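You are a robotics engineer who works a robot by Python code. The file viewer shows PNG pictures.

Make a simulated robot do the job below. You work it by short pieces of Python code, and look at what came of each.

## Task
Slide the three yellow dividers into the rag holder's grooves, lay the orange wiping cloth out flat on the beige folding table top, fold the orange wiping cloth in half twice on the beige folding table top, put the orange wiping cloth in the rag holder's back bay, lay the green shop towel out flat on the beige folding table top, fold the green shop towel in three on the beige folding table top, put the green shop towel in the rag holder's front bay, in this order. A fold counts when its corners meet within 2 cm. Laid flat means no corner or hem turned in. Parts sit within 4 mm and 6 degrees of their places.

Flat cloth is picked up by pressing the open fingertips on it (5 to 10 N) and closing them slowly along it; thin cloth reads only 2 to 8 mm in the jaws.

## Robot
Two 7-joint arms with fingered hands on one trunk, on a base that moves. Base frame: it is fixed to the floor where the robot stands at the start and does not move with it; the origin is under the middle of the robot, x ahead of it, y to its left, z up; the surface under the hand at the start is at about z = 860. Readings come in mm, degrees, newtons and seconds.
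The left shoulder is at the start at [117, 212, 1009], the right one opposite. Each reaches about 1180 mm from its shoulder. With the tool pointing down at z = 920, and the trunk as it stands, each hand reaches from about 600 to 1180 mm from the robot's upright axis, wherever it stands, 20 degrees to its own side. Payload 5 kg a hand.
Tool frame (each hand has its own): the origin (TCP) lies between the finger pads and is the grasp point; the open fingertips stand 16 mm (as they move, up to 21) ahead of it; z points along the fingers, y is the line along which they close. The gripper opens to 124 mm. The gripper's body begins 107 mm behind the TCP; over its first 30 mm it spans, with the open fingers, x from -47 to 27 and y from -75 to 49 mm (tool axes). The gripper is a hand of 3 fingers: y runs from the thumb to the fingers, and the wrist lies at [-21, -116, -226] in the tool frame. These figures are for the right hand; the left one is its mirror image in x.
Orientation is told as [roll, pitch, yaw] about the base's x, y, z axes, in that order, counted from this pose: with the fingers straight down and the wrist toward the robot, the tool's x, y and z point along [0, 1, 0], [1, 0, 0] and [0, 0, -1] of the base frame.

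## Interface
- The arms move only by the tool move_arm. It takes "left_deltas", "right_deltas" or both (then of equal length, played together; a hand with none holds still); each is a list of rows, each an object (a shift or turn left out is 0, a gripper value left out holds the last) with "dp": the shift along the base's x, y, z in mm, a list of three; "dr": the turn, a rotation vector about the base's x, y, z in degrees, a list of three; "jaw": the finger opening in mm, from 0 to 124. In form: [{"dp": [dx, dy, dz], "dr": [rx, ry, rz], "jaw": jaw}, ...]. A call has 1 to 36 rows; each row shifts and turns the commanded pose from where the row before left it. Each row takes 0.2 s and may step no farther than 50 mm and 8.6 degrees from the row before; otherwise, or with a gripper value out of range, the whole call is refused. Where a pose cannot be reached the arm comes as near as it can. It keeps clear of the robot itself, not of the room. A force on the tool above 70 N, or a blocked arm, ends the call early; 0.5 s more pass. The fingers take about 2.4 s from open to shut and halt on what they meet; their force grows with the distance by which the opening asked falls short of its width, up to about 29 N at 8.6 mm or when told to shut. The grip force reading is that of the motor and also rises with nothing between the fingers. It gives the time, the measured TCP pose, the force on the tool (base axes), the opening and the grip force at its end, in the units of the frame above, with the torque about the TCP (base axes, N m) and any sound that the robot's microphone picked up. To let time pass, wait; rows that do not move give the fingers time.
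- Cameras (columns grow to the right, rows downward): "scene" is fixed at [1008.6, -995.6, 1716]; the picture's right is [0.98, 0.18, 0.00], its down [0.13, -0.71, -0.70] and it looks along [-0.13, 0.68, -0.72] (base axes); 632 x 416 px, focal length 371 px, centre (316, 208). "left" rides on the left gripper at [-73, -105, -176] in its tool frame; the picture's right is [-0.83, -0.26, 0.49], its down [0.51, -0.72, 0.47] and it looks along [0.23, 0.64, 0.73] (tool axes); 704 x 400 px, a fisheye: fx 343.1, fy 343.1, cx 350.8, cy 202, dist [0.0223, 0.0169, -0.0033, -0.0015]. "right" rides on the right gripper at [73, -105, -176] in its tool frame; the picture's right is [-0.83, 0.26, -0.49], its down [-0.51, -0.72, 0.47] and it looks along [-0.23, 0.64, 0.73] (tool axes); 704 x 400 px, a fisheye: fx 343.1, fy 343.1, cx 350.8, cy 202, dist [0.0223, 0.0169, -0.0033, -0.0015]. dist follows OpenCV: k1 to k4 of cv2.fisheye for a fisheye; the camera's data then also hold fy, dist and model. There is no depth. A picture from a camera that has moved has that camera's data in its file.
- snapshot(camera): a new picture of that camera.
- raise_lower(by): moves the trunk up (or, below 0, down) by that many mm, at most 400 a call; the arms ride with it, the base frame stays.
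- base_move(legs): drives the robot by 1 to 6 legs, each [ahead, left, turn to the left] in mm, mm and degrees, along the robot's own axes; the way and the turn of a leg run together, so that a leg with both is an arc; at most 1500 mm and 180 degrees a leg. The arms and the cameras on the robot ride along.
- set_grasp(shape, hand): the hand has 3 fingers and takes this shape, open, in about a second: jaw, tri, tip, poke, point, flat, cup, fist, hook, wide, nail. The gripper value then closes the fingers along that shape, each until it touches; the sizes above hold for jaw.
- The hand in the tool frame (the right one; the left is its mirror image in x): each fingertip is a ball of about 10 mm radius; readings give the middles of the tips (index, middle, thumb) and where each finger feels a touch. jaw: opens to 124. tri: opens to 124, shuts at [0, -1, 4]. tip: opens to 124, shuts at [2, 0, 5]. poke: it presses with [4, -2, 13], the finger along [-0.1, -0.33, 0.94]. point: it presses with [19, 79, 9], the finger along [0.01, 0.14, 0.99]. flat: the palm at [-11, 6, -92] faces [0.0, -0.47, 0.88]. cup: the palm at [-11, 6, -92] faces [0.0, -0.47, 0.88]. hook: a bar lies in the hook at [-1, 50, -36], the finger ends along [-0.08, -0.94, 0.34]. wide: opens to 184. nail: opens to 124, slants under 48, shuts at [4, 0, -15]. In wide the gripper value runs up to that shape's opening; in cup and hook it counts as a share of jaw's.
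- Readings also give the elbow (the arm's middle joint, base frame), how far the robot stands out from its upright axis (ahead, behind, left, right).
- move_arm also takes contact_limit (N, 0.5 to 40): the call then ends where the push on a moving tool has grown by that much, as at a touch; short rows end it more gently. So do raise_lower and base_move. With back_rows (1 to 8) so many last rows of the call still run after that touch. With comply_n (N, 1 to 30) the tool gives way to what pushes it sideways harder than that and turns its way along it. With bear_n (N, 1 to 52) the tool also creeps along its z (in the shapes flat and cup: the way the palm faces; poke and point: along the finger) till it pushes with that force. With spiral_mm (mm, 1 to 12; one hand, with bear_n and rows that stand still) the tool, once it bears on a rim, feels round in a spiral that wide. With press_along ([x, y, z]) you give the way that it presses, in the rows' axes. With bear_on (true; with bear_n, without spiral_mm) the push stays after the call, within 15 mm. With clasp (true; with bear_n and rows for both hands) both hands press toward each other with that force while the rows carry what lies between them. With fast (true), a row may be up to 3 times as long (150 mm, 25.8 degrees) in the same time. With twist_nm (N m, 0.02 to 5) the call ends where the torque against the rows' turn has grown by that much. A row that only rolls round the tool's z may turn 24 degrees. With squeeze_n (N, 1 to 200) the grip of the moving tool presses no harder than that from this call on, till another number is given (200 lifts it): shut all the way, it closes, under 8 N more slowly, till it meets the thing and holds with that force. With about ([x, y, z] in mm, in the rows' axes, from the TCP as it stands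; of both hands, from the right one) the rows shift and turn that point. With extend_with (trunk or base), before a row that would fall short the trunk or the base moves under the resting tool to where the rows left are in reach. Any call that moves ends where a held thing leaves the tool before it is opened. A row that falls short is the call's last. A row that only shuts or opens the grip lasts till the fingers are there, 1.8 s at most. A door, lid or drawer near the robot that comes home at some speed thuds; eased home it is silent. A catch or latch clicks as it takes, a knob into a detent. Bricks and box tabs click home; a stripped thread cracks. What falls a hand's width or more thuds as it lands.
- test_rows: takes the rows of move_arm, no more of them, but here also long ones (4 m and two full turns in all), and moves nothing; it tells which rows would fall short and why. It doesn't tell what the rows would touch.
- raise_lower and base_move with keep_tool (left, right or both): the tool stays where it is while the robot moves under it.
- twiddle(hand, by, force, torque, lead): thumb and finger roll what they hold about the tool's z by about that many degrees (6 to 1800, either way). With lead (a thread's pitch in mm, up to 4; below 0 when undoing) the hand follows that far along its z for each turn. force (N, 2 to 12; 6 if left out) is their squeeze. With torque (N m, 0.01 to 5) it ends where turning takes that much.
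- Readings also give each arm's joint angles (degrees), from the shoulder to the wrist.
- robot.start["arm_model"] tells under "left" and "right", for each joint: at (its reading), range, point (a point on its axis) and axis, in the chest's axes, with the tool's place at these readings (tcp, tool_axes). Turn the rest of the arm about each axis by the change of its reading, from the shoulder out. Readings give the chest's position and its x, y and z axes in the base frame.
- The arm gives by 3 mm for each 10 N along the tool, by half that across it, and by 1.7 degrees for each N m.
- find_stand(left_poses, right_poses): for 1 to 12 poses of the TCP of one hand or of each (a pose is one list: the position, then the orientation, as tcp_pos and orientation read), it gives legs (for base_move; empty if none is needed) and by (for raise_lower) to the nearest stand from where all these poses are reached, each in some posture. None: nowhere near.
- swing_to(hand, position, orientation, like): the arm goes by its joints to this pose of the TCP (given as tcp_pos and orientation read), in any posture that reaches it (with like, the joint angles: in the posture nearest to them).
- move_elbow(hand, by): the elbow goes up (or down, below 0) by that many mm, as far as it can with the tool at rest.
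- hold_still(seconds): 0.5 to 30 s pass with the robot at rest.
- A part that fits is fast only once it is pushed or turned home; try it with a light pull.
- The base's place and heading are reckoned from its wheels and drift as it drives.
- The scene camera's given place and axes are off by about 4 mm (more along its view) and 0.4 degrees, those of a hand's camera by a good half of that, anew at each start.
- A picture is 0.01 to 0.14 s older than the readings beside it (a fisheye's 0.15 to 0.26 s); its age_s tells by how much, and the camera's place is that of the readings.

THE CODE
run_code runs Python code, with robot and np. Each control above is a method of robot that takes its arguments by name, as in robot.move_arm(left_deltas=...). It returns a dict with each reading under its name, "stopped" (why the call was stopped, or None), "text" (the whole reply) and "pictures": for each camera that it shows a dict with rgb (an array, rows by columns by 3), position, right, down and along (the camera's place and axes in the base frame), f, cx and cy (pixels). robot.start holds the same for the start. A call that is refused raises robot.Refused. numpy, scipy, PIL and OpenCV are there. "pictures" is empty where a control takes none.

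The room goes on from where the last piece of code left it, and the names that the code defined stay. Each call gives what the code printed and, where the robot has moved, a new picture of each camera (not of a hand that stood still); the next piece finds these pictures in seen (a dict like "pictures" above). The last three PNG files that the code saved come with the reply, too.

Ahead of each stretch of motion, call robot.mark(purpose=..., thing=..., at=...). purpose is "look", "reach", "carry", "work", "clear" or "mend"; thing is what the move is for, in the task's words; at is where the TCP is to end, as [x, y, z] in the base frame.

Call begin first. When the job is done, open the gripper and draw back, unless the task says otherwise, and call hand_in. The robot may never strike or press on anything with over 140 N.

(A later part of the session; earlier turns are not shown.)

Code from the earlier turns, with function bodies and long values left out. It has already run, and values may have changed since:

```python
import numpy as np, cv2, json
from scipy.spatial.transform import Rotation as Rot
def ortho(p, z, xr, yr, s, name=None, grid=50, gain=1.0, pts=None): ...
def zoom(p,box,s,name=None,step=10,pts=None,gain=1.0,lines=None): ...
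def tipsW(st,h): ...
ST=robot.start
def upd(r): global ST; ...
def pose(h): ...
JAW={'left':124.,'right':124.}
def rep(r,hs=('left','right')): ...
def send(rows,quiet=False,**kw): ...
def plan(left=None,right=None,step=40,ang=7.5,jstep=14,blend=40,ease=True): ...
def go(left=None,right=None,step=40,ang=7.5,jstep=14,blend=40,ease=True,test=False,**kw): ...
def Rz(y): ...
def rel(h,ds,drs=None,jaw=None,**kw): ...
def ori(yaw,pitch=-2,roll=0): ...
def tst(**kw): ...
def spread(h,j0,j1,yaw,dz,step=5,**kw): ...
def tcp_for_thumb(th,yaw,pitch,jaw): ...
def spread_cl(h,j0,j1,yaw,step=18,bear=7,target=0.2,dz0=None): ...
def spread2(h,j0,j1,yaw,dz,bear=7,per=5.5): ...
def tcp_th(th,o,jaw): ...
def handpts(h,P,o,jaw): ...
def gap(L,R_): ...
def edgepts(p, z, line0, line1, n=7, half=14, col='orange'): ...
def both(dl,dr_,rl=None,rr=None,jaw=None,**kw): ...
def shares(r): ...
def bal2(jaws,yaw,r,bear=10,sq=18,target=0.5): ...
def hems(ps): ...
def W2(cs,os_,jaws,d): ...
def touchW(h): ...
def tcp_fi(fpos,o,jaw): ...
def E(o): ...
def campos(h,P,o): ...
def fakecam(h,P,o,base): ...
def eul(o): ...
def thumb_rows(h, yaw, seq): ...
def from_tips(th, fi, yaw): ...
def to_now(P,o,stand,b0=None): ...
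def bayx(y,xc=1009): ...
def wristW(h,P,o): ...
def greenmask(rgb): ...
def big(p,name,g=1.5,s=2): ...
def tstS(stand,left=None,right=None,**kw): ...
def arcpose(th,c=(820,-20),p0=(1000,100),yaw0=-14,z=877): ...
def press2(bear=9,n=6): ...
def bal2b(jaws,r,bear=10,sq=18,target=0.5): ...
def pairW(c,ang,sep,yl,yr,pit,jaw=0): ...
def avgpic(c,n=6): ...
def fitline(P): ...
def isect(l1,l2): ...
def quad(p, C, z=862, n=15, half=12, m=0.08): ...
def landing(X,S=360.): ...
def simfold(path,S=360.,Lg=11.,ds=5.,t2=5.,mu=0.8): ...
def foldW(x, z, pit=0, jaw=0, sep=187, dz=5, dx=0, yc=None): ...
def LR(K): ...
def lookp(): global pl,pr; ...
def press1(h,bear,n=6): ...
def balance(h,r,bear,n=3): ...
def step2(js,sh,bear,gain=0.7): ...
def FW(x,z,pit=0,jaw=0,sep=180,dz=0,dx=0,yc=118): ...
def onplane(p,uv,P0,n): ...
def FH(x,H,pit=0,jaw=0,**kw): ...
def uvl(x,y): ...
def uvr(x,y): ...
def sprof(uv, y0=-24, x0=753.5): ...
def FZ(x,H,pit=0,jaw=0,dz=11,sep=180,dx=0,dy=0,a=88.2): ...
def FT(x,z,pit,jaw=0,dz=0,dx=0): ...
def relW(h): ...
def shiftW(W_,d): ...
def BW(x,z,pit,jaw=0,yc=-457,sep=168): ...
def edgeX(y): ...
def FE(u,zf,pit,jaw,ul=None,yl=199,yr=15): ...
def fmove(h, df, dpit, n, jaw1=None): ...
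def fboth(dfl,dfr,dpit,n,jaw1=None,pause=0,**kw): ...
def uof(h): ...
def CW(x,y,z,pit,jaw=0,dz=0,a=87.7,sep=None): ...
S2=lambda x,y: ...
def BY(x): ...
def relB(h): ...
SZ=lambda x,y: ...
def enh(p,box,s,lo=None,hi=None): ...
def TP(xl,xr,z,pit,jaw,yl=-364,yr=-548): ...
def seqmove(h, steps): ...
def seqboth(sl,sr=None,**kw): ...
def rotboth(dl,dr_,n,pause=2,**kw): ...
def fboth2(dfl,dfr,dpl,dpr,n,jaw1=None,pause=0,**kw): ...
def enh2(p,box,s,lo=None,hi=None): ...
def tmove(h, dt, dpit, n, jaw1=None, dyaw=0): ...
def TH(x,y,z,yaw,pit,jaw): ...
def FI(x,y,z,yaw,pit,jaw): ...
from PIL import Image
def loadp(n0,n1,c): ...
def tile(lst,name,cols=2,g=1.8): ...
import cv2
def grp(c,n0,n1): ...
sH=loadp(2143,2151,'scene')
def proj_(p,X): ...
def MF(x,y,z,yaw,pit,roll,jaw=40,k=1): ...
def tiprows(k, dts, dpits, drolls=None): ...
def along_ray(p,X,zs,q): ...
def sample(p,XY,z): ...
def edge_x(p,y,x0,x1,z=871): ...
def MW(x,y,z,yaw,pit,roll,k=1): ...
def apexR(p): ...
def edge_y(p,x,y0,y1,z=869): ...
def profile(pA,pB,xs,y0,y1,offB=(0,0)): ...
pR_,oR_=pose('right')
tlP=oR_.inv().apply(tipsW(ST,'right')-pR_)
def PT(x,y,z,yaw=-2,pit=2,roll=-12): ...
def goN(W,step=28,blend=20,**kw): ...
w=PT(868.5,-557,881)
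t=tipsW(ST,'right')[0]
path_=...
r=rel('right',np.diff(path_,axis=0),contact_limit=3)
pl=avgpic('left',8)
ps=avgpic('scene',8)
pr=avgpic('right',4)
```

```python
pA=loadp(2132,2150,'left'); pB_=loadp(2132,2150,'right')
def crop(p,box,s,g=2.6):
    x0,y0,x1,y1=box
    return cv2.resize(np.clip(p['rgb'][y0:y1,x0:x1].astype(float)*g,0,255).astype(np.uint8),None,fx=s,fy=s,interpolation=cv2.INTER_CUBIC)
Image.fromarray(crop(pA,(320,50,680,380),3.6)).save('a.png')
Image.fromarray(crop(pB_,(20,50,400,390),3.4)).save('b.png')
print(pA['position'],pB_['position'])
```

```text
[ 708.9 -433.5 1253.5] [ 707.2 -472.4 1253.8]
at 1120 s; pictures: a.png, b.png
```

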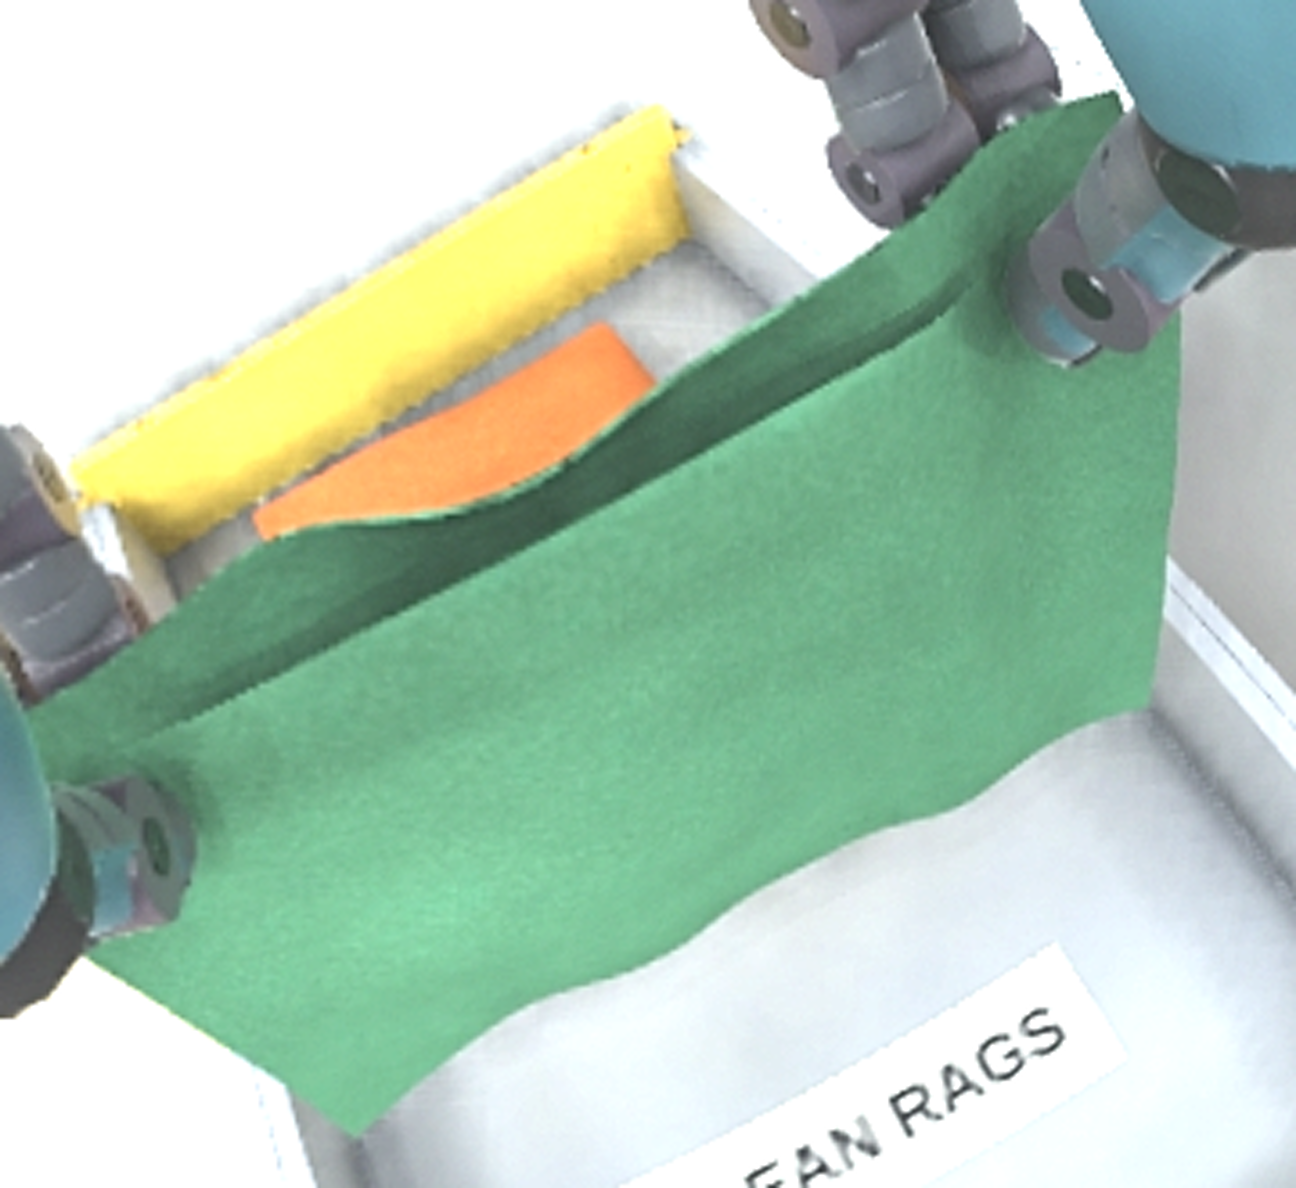

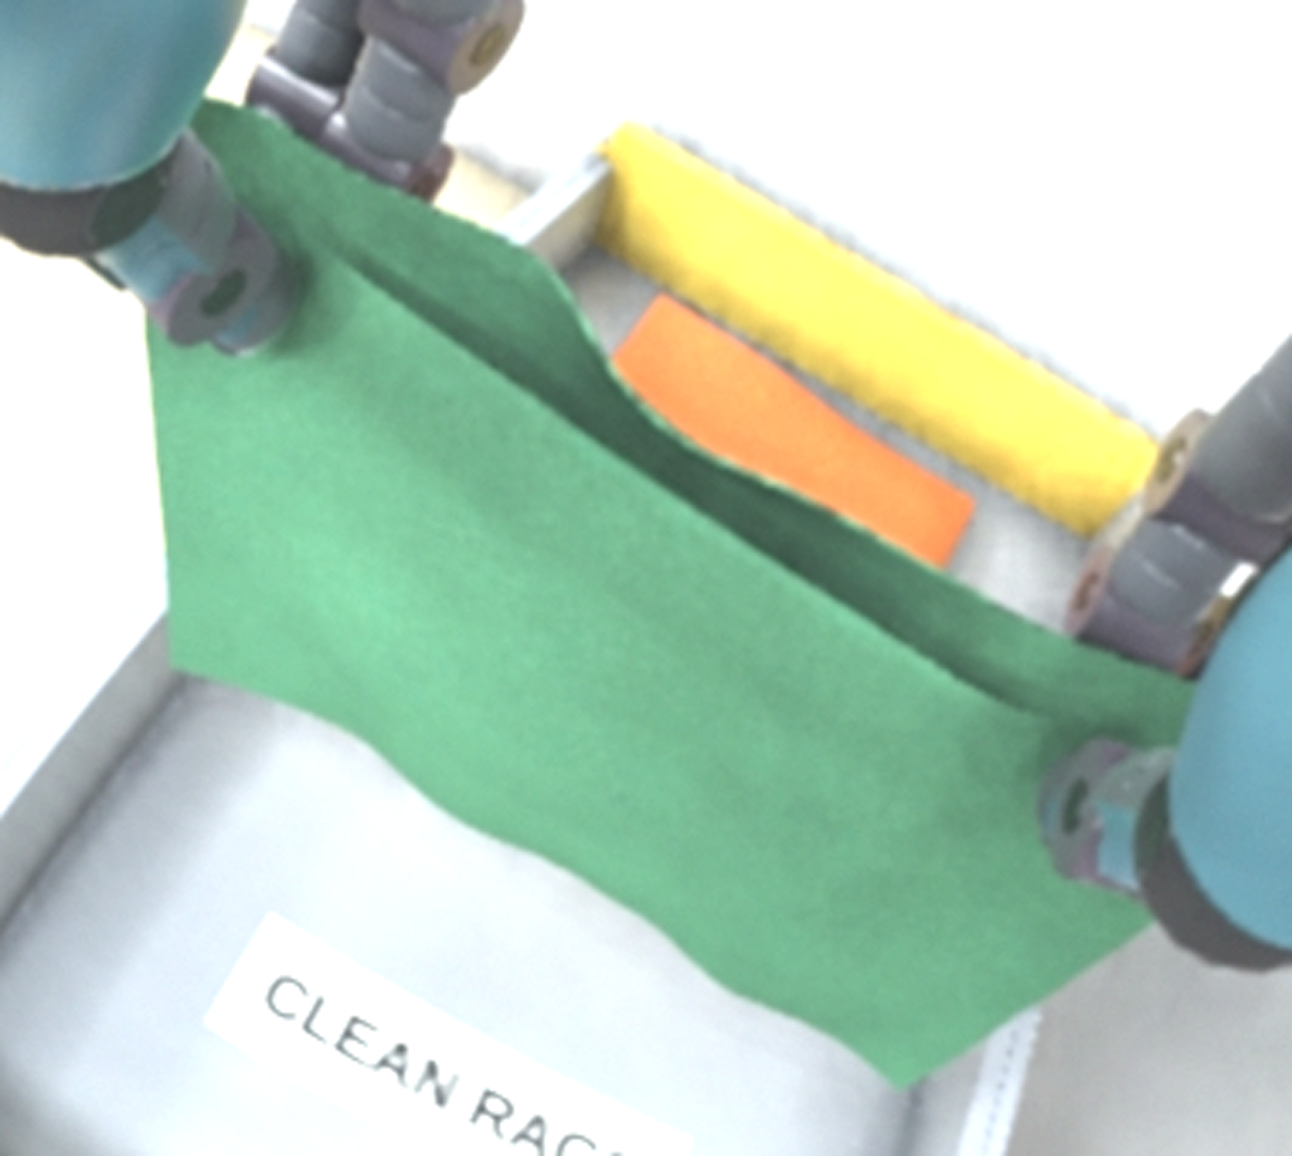

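```python
def ray(p,uv):
    if p.get('dist') is not None:
        K=np.array([[p['f'],0,p['cx']],[0,p.get('fy',p['f']),p['cy']],[0,0,1]])
        q=cv2.fisheye.undistortPoints(np.array(uv,float).reshape(1,1,2),K,np.array(p['dist'],float)).ravel()
    else: q=np.array([(uv[0]-p['cx'])/p['f'],(uv[1]-p['cy'])/p['f']])
    d=q[0]*np.array(p['right'])+q[1]*np.array(p['down'])+np.array(p['along']); return np.array(p['position'],float),d/np.linalg.norm(d)
def tri2(*obs):
    A=np.zeros((3,3)); b=np.zeros(3); R=[]
    for p,uv in obs:
        c,d=ray(p,uv); M=np.eye(3)-np.outer(d,d); A+=M; b+=M@c; R.append((c,M))
    X=np.linalg.solve(A,b); return np.round(X,1),np.round([np.linalg.norm(M@(X-c)) for c,M in R],1)
L=lambda u,v:(320+u/3.6,50+v/3.6); Rr_=lambda u,v:(20+u/3.4,50+v/3.4)
sHc=dict(sH); sHc['position']=np.array(ps['position']); 
for k in ('right','down','along'): sHc[k]=np.array(ps[k])
print('right bottom corner',tri2((pA,L(1150,707)),(pB_,Rr_(900,1092))),tri2((pA,L(1150,707)),(pB_,Rr_(900,1092)),(sHc,(266.5,305.5))))
print('left bottom corner',tri2((pA,L(358,1137)),(pB_,Rr_(171,667))))
def onx(p,uv,x):
    c,d=ray(p,uv); return np.round(c+d*(x-c[0])/d[0],1)
for x in (812,816,820,824):
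    print(x,'fold',[onx(pA,L(*q),x).tolist() for q in ((160,733),(550,535),(940,318))],'hem',[onx(pA,L(*q),x).tolist() for q in ((358,1137),(1150,707))],'top',[onx(pA,L(*q),x).tolist() for q in ((100,660),(1115,92))])
print(ps['position'],sH['position'])
```

```text
right bottom corner (array([ 795.6, -563.7,  972.3]), array([0.9, 0.9])) (array([ 809.2, -579.7,  930.9]), array([3.4, 2.4, 1.4]))
left bottom corner (array([ 812.7, -348.4,  957.8]), array([0.3, 0.3]))
812 fold [[812.0, -393.1, 1133.9], [812.0, -449.9, 1126.4], [812.0, -515.8, 1118.1]] hem [[812.0, -349.2, 960.6], [812.0, -589.8, 915.5]] top [[812.0, -394.7, 1151.2], [812.0, -553.8, 1136.0]]
816 fold [[816.0, -391.5, 1129.2], [816.0, -450.6, 1121.4], [816.0, -519.0, 1112.8]] hem [[816.0, -345.9, 949.2], [816.0, -595.8, 902.4]] top [[816.0, -393.2, 1147.3], [816.0, -558.5, 1131.4]]
820 fold [[820.0, -390.0, 1124.6], [820.0, -451.2, 1116.5], [820.0, -522.2, 1107.6]] hem [[820.0, -342.6, 937.9], [820.0, -601.9, 889.3]] top [[820.0, -391.7, 1143.3], [820.0, -563.2, 1126.8]]
824 fold [[824.0, -388.4, 1119.9], [824.0, -451.8, 1111.6], [824.0, -525.4, 1102.3]] hem [[824.0, -339.4, 926.5], [824.0, -608.0, 876.2]] top [[824.0, -390.2, 1139.3], [824.0, -567.9, 1122.3]]
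[1003.1 -988.8 1714.5] [1008.5 -995.6 1716. ]
at 1120 s; pictures: none, as the robot has not moved
```

```python
robot.mark(purpose='mend',thing='green shop towel',at=[751,-572,887])
t=tipsW(ST,'right')[0]
path_=np.array([t,[844,-558.5,891],[832,-558.5,894],[818,-558.5,892],[813,-558.5,886]])
r=rel('right',np.diff(path_,axis=0))
r=rel('right',[[0,0,-2],[0,0,-1.5],[0,0,-1.5],[0,0,-1.5],[0,0,-1.5],[0,0,-1.5]],contact_limit=2.5)
t=tipsW(ST,'right')[0]; print(np.round(t,1))
pl=avgpic('left',6); e0=[edge_x(pl,y,690,735,869) for y in (-450,-520,-560,-590)]
r=rel('right',[[s,s*0.15,0] for s in (0,1,2,3,3.5,3,2,1.5)],bear_n=3,press_along=[0,0,-1])
print(np.round(tipsW(ST,'right'),1))
pl=avgpic('left',8); ps=avgpic('scene',8)
print(e0,[edge_x(pl,y,695,745,869) for y in (-450,-520,-560,-590)])
ortho(pl,869,(660,920),(-620,-310),3.8,'l.png',grid=20,gain=2.5)
zoom(ps,(225,265,315,335),13,'s.png',step=5,gain=2.6)
```

```text
right [736.6, -576.6, 890.2] [-11.7, 1.7, -2.3] F [-0.6, -0.7, 0.6] T [-0.02, -0.03, 0.01] w 118.8 g 0.2
  | right joints allow a turn about the tool's z of: [320.0, -20.0] / stops so far: 1
STOPPED: stopped in row 6 (right hand): the force on the tool changed by as much as was asked; the commanded pose now lies on the row's line, as far along as the tool got
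right [736.0, -573.8, 886.8] [-11.7, 1.5, -2.1] F [-0.3, -0.5, 1.1] T [0.04, -0.12, -0.01] w 0.0 g 0.1
  | right joints allow a turn about the tool's z of: [320.0, -20.0] / stops so far: 1 / stopped in row 6 (right hand): the force on the tool changed by as much as was asked; the commanded pose now lies on the row's line, as far along as the tool got
[ 814.2 -557.6  880.9]
right [751.0, -573.1, 886.1] [-11.6, 1.4, -2.1] F [-0.9, -0.4, 2.1] T [0.01, -0.21, 0.02] w 0.0 g 0.1
  | right joints allow a turn about the tool's z of: [320.0, -20.0] / stops so far: 1
[[ 829.2 -556.9  880.4]
 [ 744.1 -572.   955.9]
 [ 791.  -545.8  912.1]]
[np.float64(702.25), np.float64(710.75), np.float64(714.5), np.float64(717.0)] [np.float64(707.5), np.float64(720.5), np.float64(728.5), np.float64(733.5)]
at 1125 s; pictures: scene, right, l.png, s.png
```

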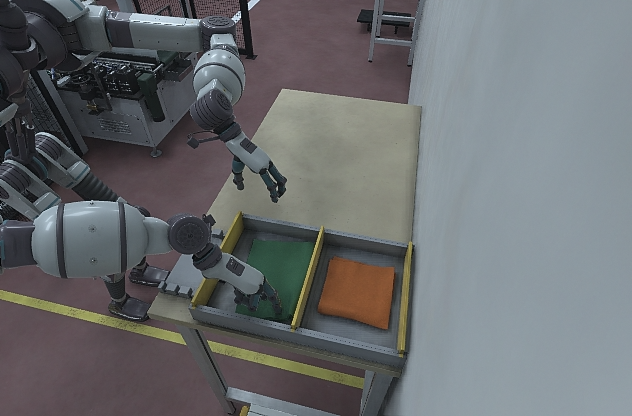

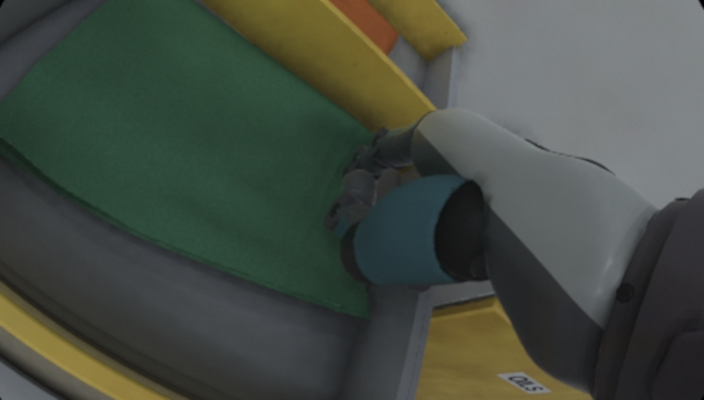

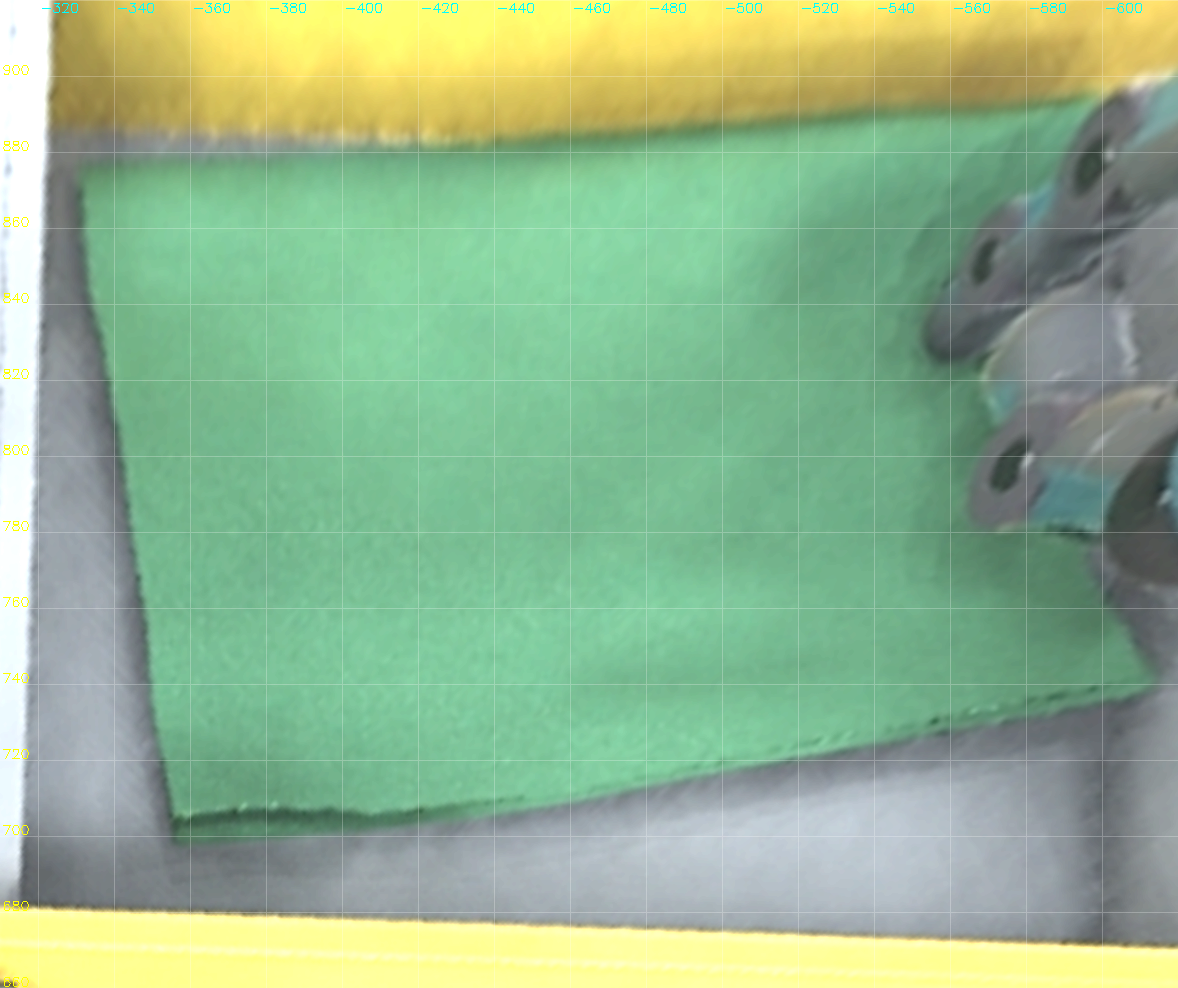

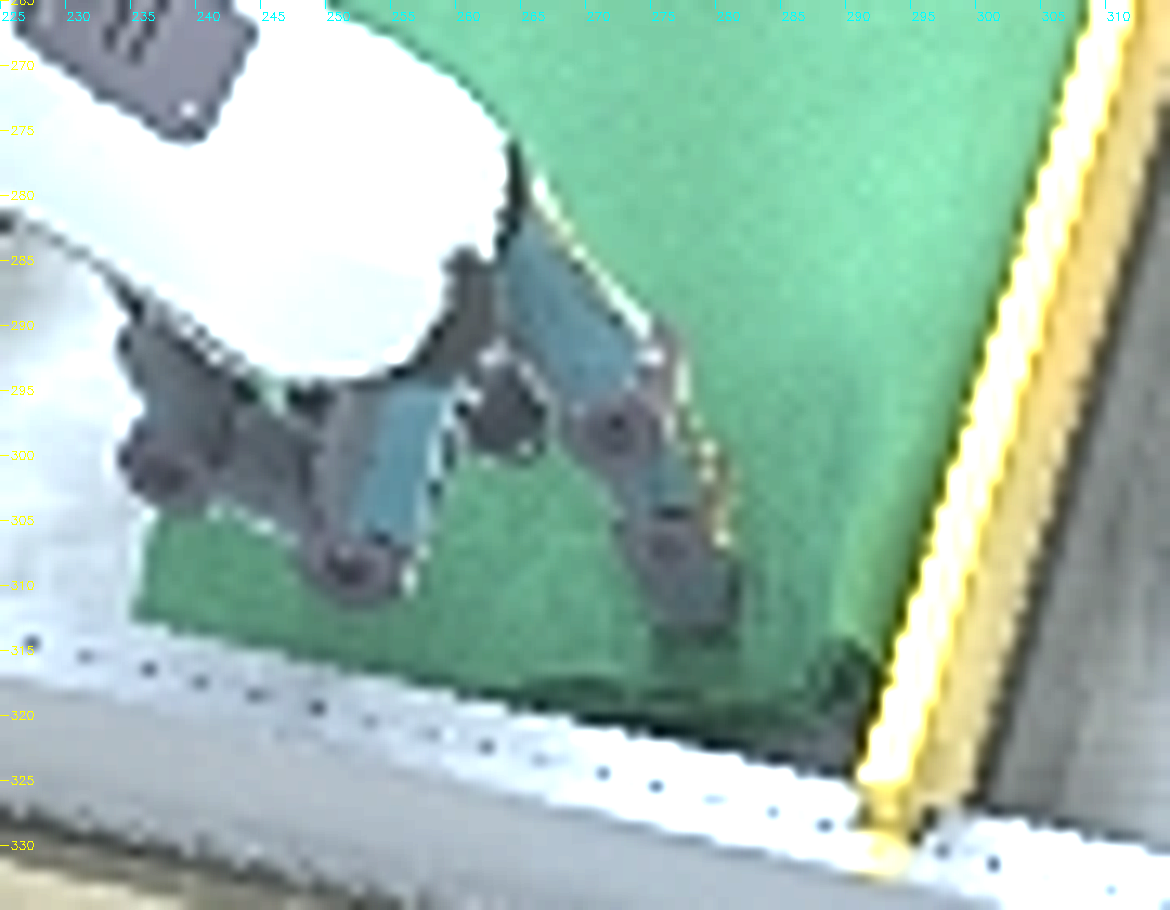

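```python
robot.mark(purpose='mend',thing='green shop towel',at=[798,-556,900])
p0_,o0_=pose('right')
r=goN([(p0_+[0,0,16],o0_,110),(p0_+[12,6,60],ori(0,-3,-8),110),(np.array([795,-557,968.]),ori(5,-10,0),110)],step=26)
r=robot.set_grasp(shape='jaw',hand='right'); upd(r); JAW['right']=124.
print(r['right_width'], np.round(tipsW(ST,'right'),1))
r=go(right=[MW(729,-563,925,5,-14,0,2)[:2]+(118,),(MW(729,-563,902,5,-14,0,2)[0]+[-3,0,-0.7],ori(5,-14,0),118)],step=24)
print(np.round(tipsW(ST,'right'),1))
pl=avgpic('left',8); ps=avgpic('scene',8); pr=avgpic('right',6); print(pr['position'])
ortho(pl,869,(660,920),(-620,-310),3.8,'l.png',grid=20,gain=2.5)
ortho(pr,882,(660,900),(-615,-400),4.5,'r.png',grid=20,gain=2.1)
zoom(ps,(225,265,315,335),13,'s.png',step=5,gain=2.6)
```

```text
right [795.3, -556.6, 965.0] [0.0, -9.6, 5.0] F [0.8, 0.2, 0.0] T [0.02, 0.03, 0.03] w 119.0 g 0.0
  | right joints allow a turn about the tool's z of: [330.0, -10.0] / stops so far: 1
117.1 [[ 865.1 -541.   973.3]
 [ 862.4 -567.3  969.9]
 [ 730.  -559.9  949.3]]
right [793.0, -556.9, 921.9] [-0.1, -13.7, 5.0] F [0.2, -0.3, -0.5] T [0.0, -0.02, 0.02] w 115.9 g 0.1
  | right joints allow a turn about the tool's z of: [340.0, -10.0] / stops so far: 1
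[[ 859.8 -542.   933.3]
 [ 862.5 -566.8  932.6]
 [ 725.6 -561.6  902.3]]
[ 643.2 -496.  1068.5]
at 1129 s; pictures: scene, right, l.png, r.png, s.png
```

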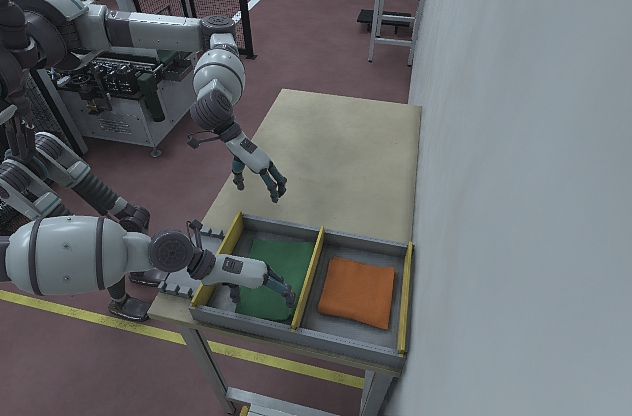

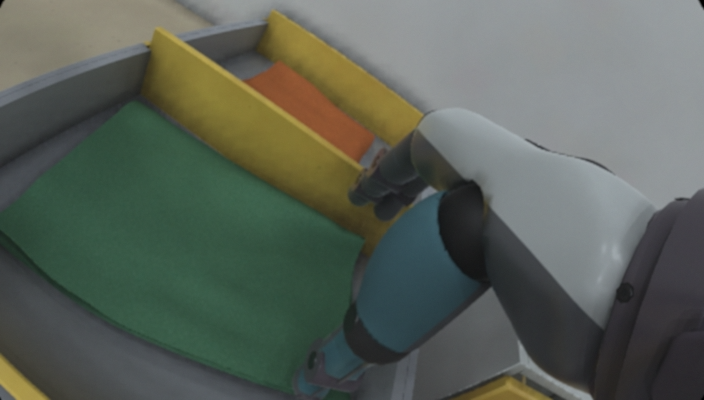

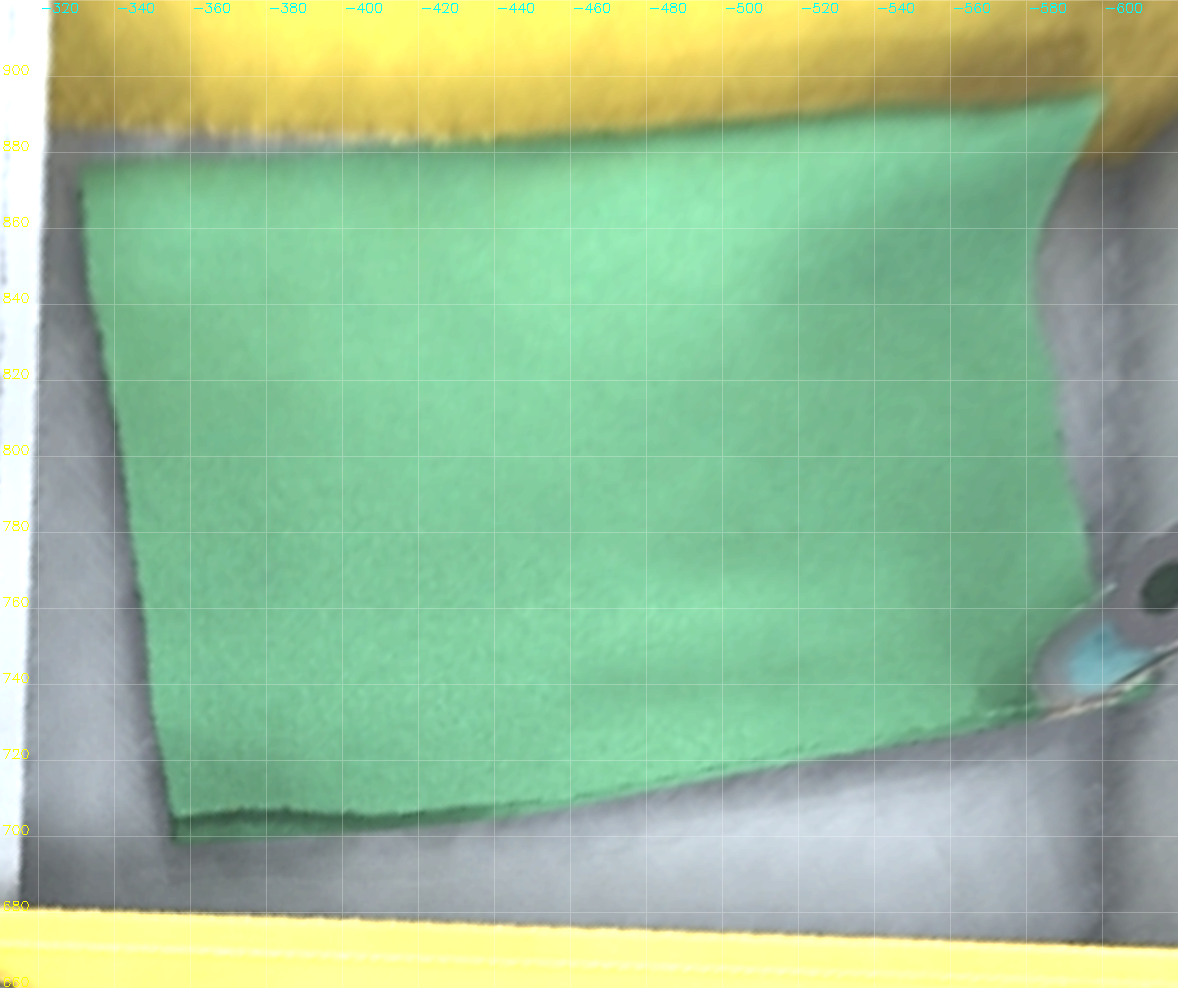

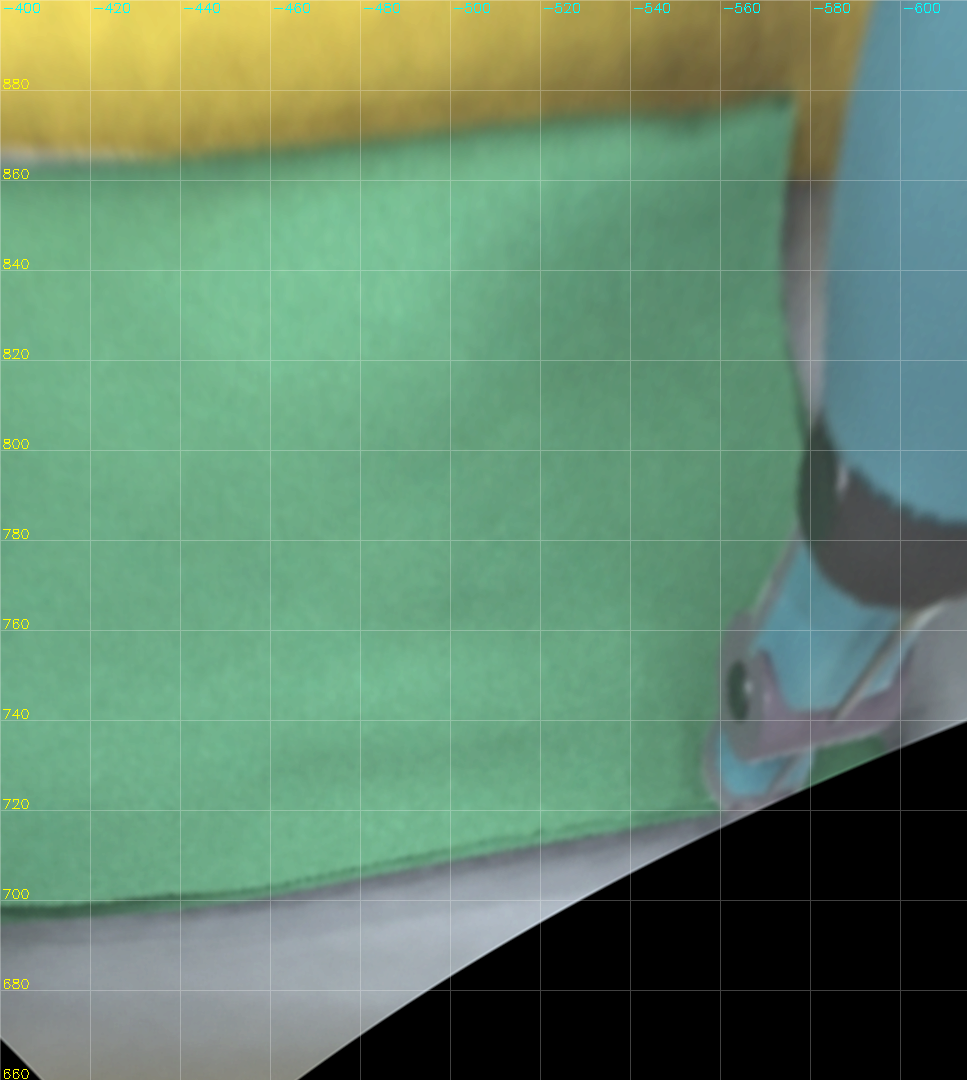

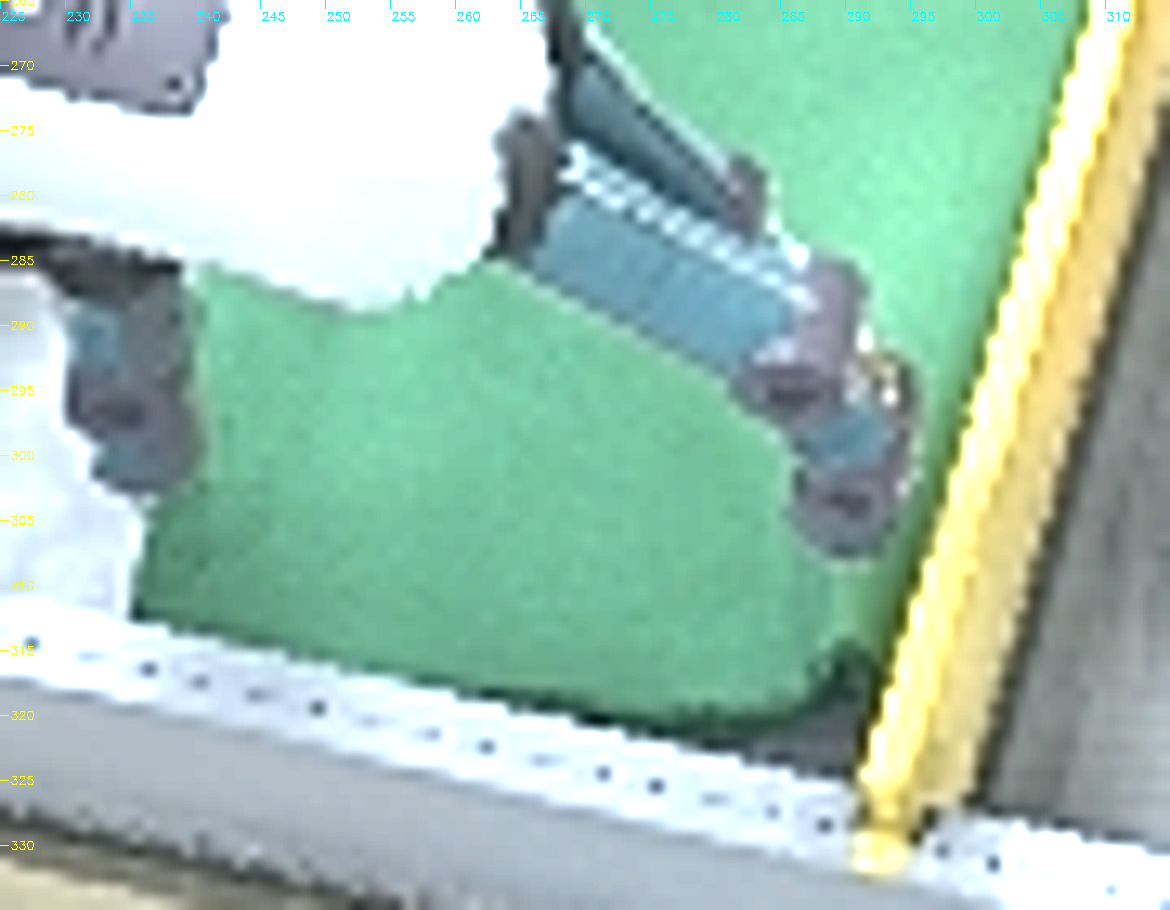

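```python
t=tipsW(ST,'right')[2]
path_=np.array([t,[727.5,-562,894],[728,-562,888],[728,-562,884.5],[728,-562,883],[728,-562,881.5],[728,-562,880],[728,-562,878.5]])
r=rel('right',np.diff(path_,axis=0),contact_limit=2.5)
t=tipsW(ST,'right'); print(np.round(t,1))
def thumbrows(js,hs):
    # keep the thumb tip in place; jaw to js, fingers hs mm above the thumb
    P,o=pose('right'); tl_=o.inv().apply(tipsW(ST,'right')-P); j0=JAW['right']; e=o.as_euler('xyz',degrees=True)
    a_=Rot.from_euler('z',e[2],degrees=True).apply([0,1,0]); pit=e[1]; ds=[];drs=[]; prev=o.apply(tl_[2]); oo=o
    for j,h in zip(js,hs):
        th_=np.array([tl_[2][0]+(j0-j)/2,tl_[2][1],np.interp(j,[40,96,j0+1e-3] if j0>96 else [40,96,124],[-3.8,-4.1,tl_[2][2]] if j0>96 else [-3.8,-4.1,-2])])
        fz=-4.8; d=(tl_[:2,0].mean()-(j0-j)/2)-th_[0]
        p2=-np.degrees(np.arcsin((h+th_[2]-fz)/d))
        o2=Rot.from_rotvec(np.radians(p2-pit)*a_)*oo; cur=o2.apply(th_)
        ds.append(prev-cur); drs.append(a_*(p2-pit)); prev=cur; oo=o2; pit=p2
    return ds,drs
if t[2,2]<884:
    js=[118,118,114,109,104,99,94,89,85]; hs=[27,22,17.5,13.5,10,7,5.5,5,5]
    ds,drs=thumbrows(js,hs); print(np.round(ds,1),np.round(drs,1)[:,1])
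    rows=[{'dp':[float(v) for v in d],'dr':[float(v) for v in q],**({'jaw':float(j)} if j!=118 else {})} for d,q,j in zip(ds,drs,js)]
    r=send({'right_deltas':rows},bear_n=2.5,press_along=[0,0,-1])
    print(np.round(tipsW(ST,'right'),1))
pl=avgpic('left',8); ps=avgpic('scene',8); pr=avgpic('right',6)
ortho(pl,869,(660,920),(-620,-310),3.8,'l.png',grid=20,gain=2.5)
ortho(pr,876,(660,900),(-615,-400),4.5,'r.png',grid=20,gain=2.1)
zoom(ps,(225,265,315,335),13,'s.png',step=5,gain=2.6)
```

```text
STOPPED: stopped in row 7 (right hand): the force on the tool changed by as much as was asked; the commanded pose now lies on the row's line, as far along as the tool got
right [796.9, -556.5, 900.7] [-0.1, -13.6, 5.0] F [1.1, 0.7, 0.9] T [0.01, 0.08, -0.03] w 116.6 g 0.0
  | right joints allow a turn about the tool's z of: [360.0, -10.0] / stops so far: 1 / stopped in row 7 (right hand): the force on the tool changed by as much as was asked; the commanded pose now lies on the row's line, as far along as the tool got
[[ 863.7 -541.6  912. ]
 [ 866.4 -566.4  911.3]
 [ 730.6 -562.2  881.1]]
[[ 0.6  0.  -2. ]
 [ 0.6  0.1 -2.5]
 [-1.6 -0.1 -2.2]
 [-2.2 -0.2 -1.9]
 [-2.2 -0.2 -1.7]
 [-2.3 -0.2 -1.4]
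 [-2.4 -0.2 -0.7]
 [-2.5 -0.2 -0.3]
 [-2.  -0.2 -0. ]] [ 1.7  2.1  1.7  1.5  1.4  1.3  0.6  0.1 -0.1]
right [781.8, -559.0, 891.2] [0.0, -3.5, 5.2] F [1.1, 0.5, 1.6] T [0.04, -0.12, 0.0] w 97.4 g 7.7
  | right joints allow a turn about the tool's z of: [180.0, -10.0] / stops so far: 1
[[ 834.8 -546.1  889.1]
 [ 840.3 -569.5  889.6]
 [ 731.5 -563.7  884.3]]
at 1135 s; pictures: scene, right, l.png, r.png, s.png
```

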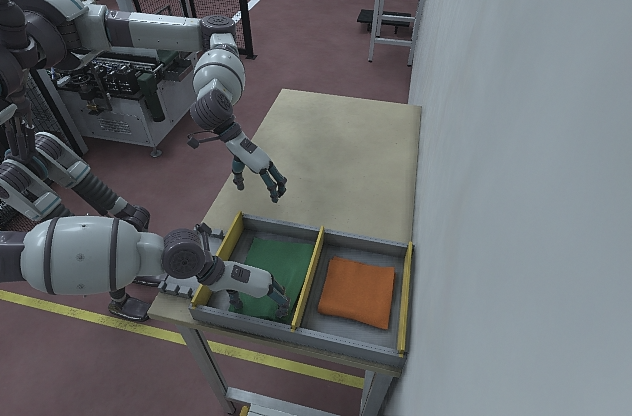

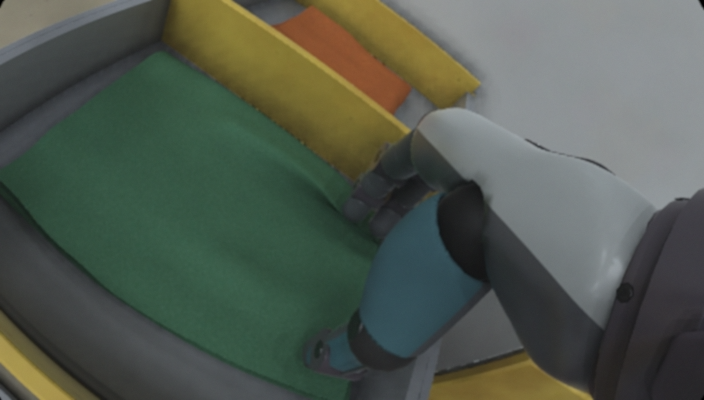

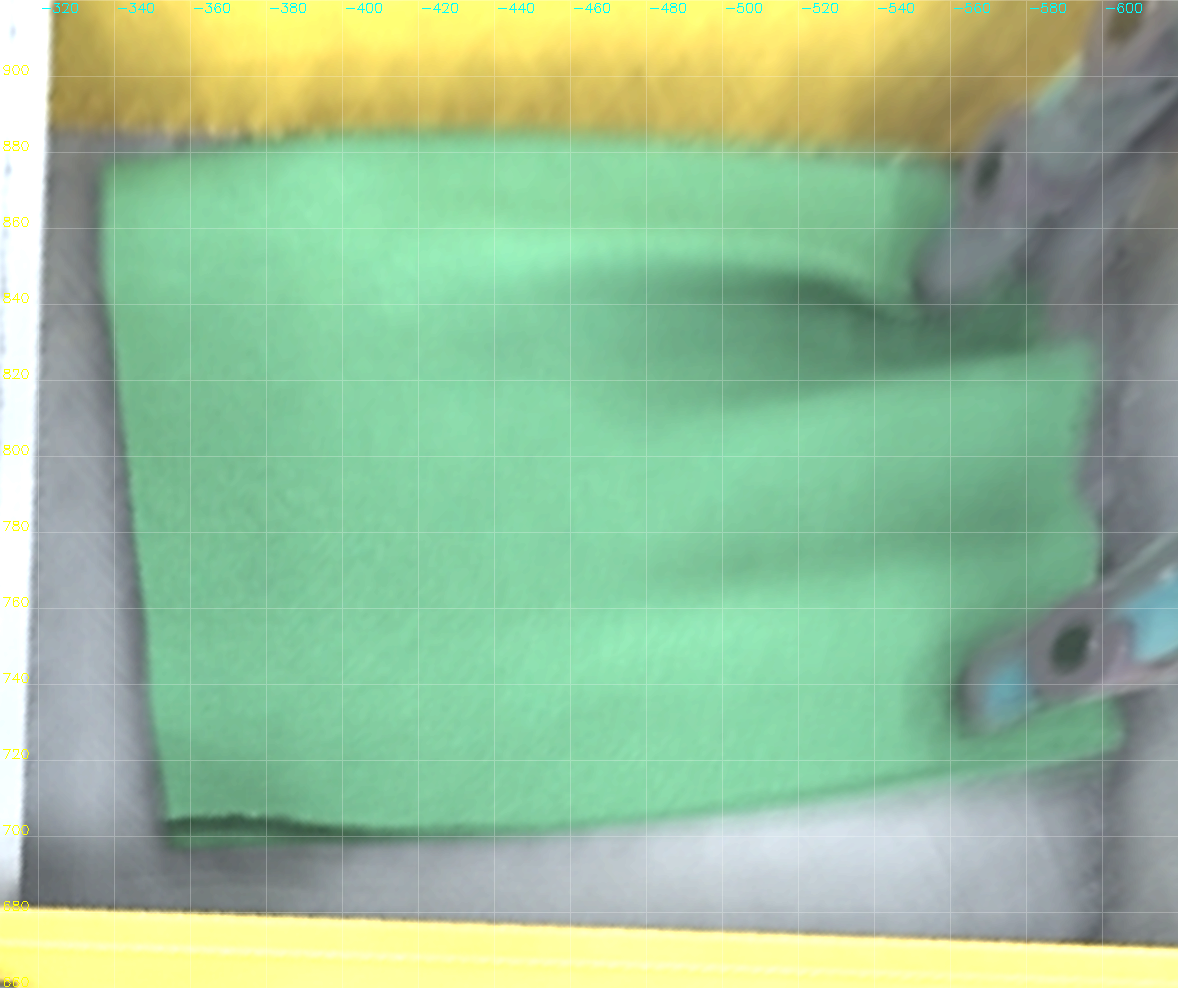

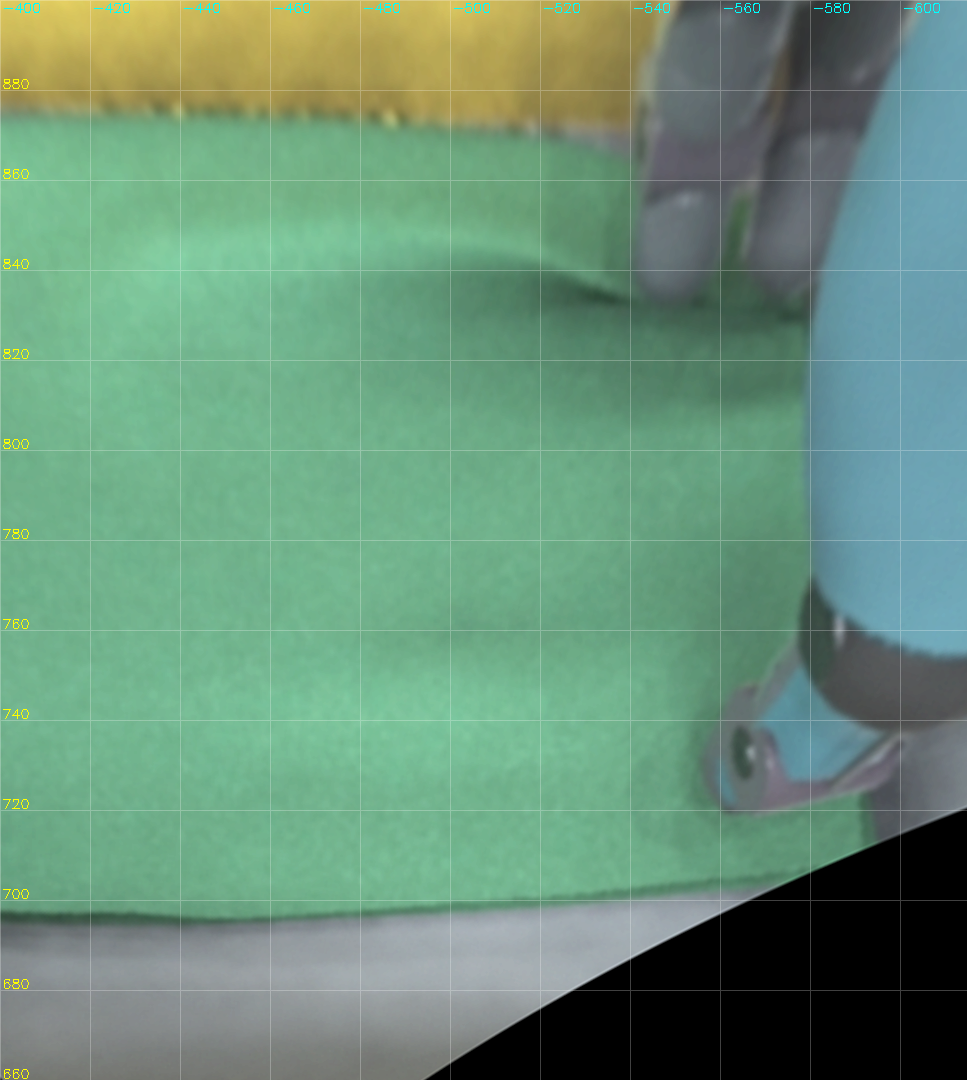

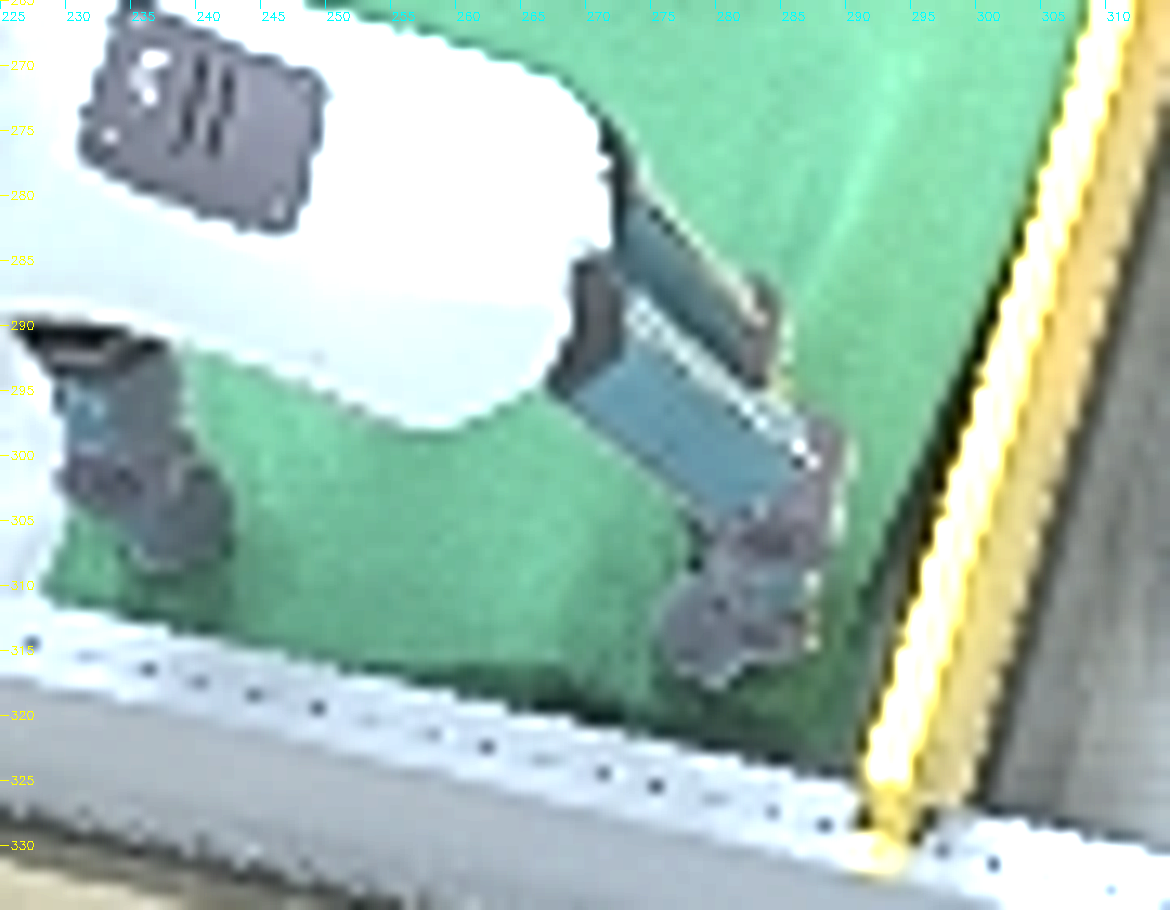

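```python
print(np.round(tipsW(ST,'right'),1), JAW, ST['right_width'], ST['right_grasp_force'], ST['right_force'])
print(ST['text'][:1500])
pl=avgpic('left',12); ps=avgpic('scene',14); pr=avgpic('right',12)
Image.fromarray(crop(pl,(440,0,704,190),5,2.6)).save('l.png')
Image.fromarray(crop(pr,(170,90,450,400),4,2.6)).save('r.png')
zoom(ps,(222,270,312,332),14,'s.png',step=5,gain=3.0)
```

```text
[[ 834.8 -546.1  889.1]
 [ 840.3 -569.5  889.6]
 [ 731.5 -563.7  884.3]] {'left': 96.0, 'right': 85.0} 97.4 7.7 [1.1, 0.5, 1.6]
clock: 1133.8
left_tcp_pos: [693.3, -253.3, 974.6]
left_orientation: [-0.3, -1.8, -11.9]
left_force: [-0.6, -0.3, -0.5]
left_ft_torque: [-0.02, -0.01, 0.01]
left_width: 96.0
left_grasp_force: 0.1
left_shape: jaw
left_fingertips: [[-8.8, 57.9, 4.7], [14.9, 58.1, 5.2], [0.1, -58.4, 3.0]]
left_joint angles: [107.4, 23.2, -89.1, 99.1, 47.0, -72.9, 69.8]
left_elbow: [435.7, 214.1, 1207.0]
right_tcp_pos: [781.8, -559.0, 891.2]
right_orientation: [0.0, -3.5, 5.2]
right_force: [1.1, 0.5, 1.6]
right_ft_torque: [0.04, -0.12, 0.0]
right_width: 97.4
right_grasp_force: 7.7
right_shape: jaw
right_fingertips: [[8.0, 53.7, 5.4], [-15.8, 57.1, 5.1], [-0.1, -50.8, 3.8]]
right_joint angles: [112.9, 58.2, -106.6, 85.6, -114.6, 36.2, -142.0]
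right_elbow: [268.4, -754.5, 1247.0]
right joints allow a turn about the tool's z of: [180.0, -10.0]
trunk travel left (down, up): [-458.0, 105.0]
robot x, y, heading: [-80.8, -156.1, 0.2]
stands out: [953.0, 260.0, 438.0, 684.0]
chest position: [-33.5, -154.9, 1274.9]
chest axes: [[0.9077, 0.0028, -0.4197], [-0.0031, 1.0, -0.0002], [0.4197, 0.0015, 0.9077]]
stops so far: 1
at 1135 s; pictures: l.png, r.png, s.png
```

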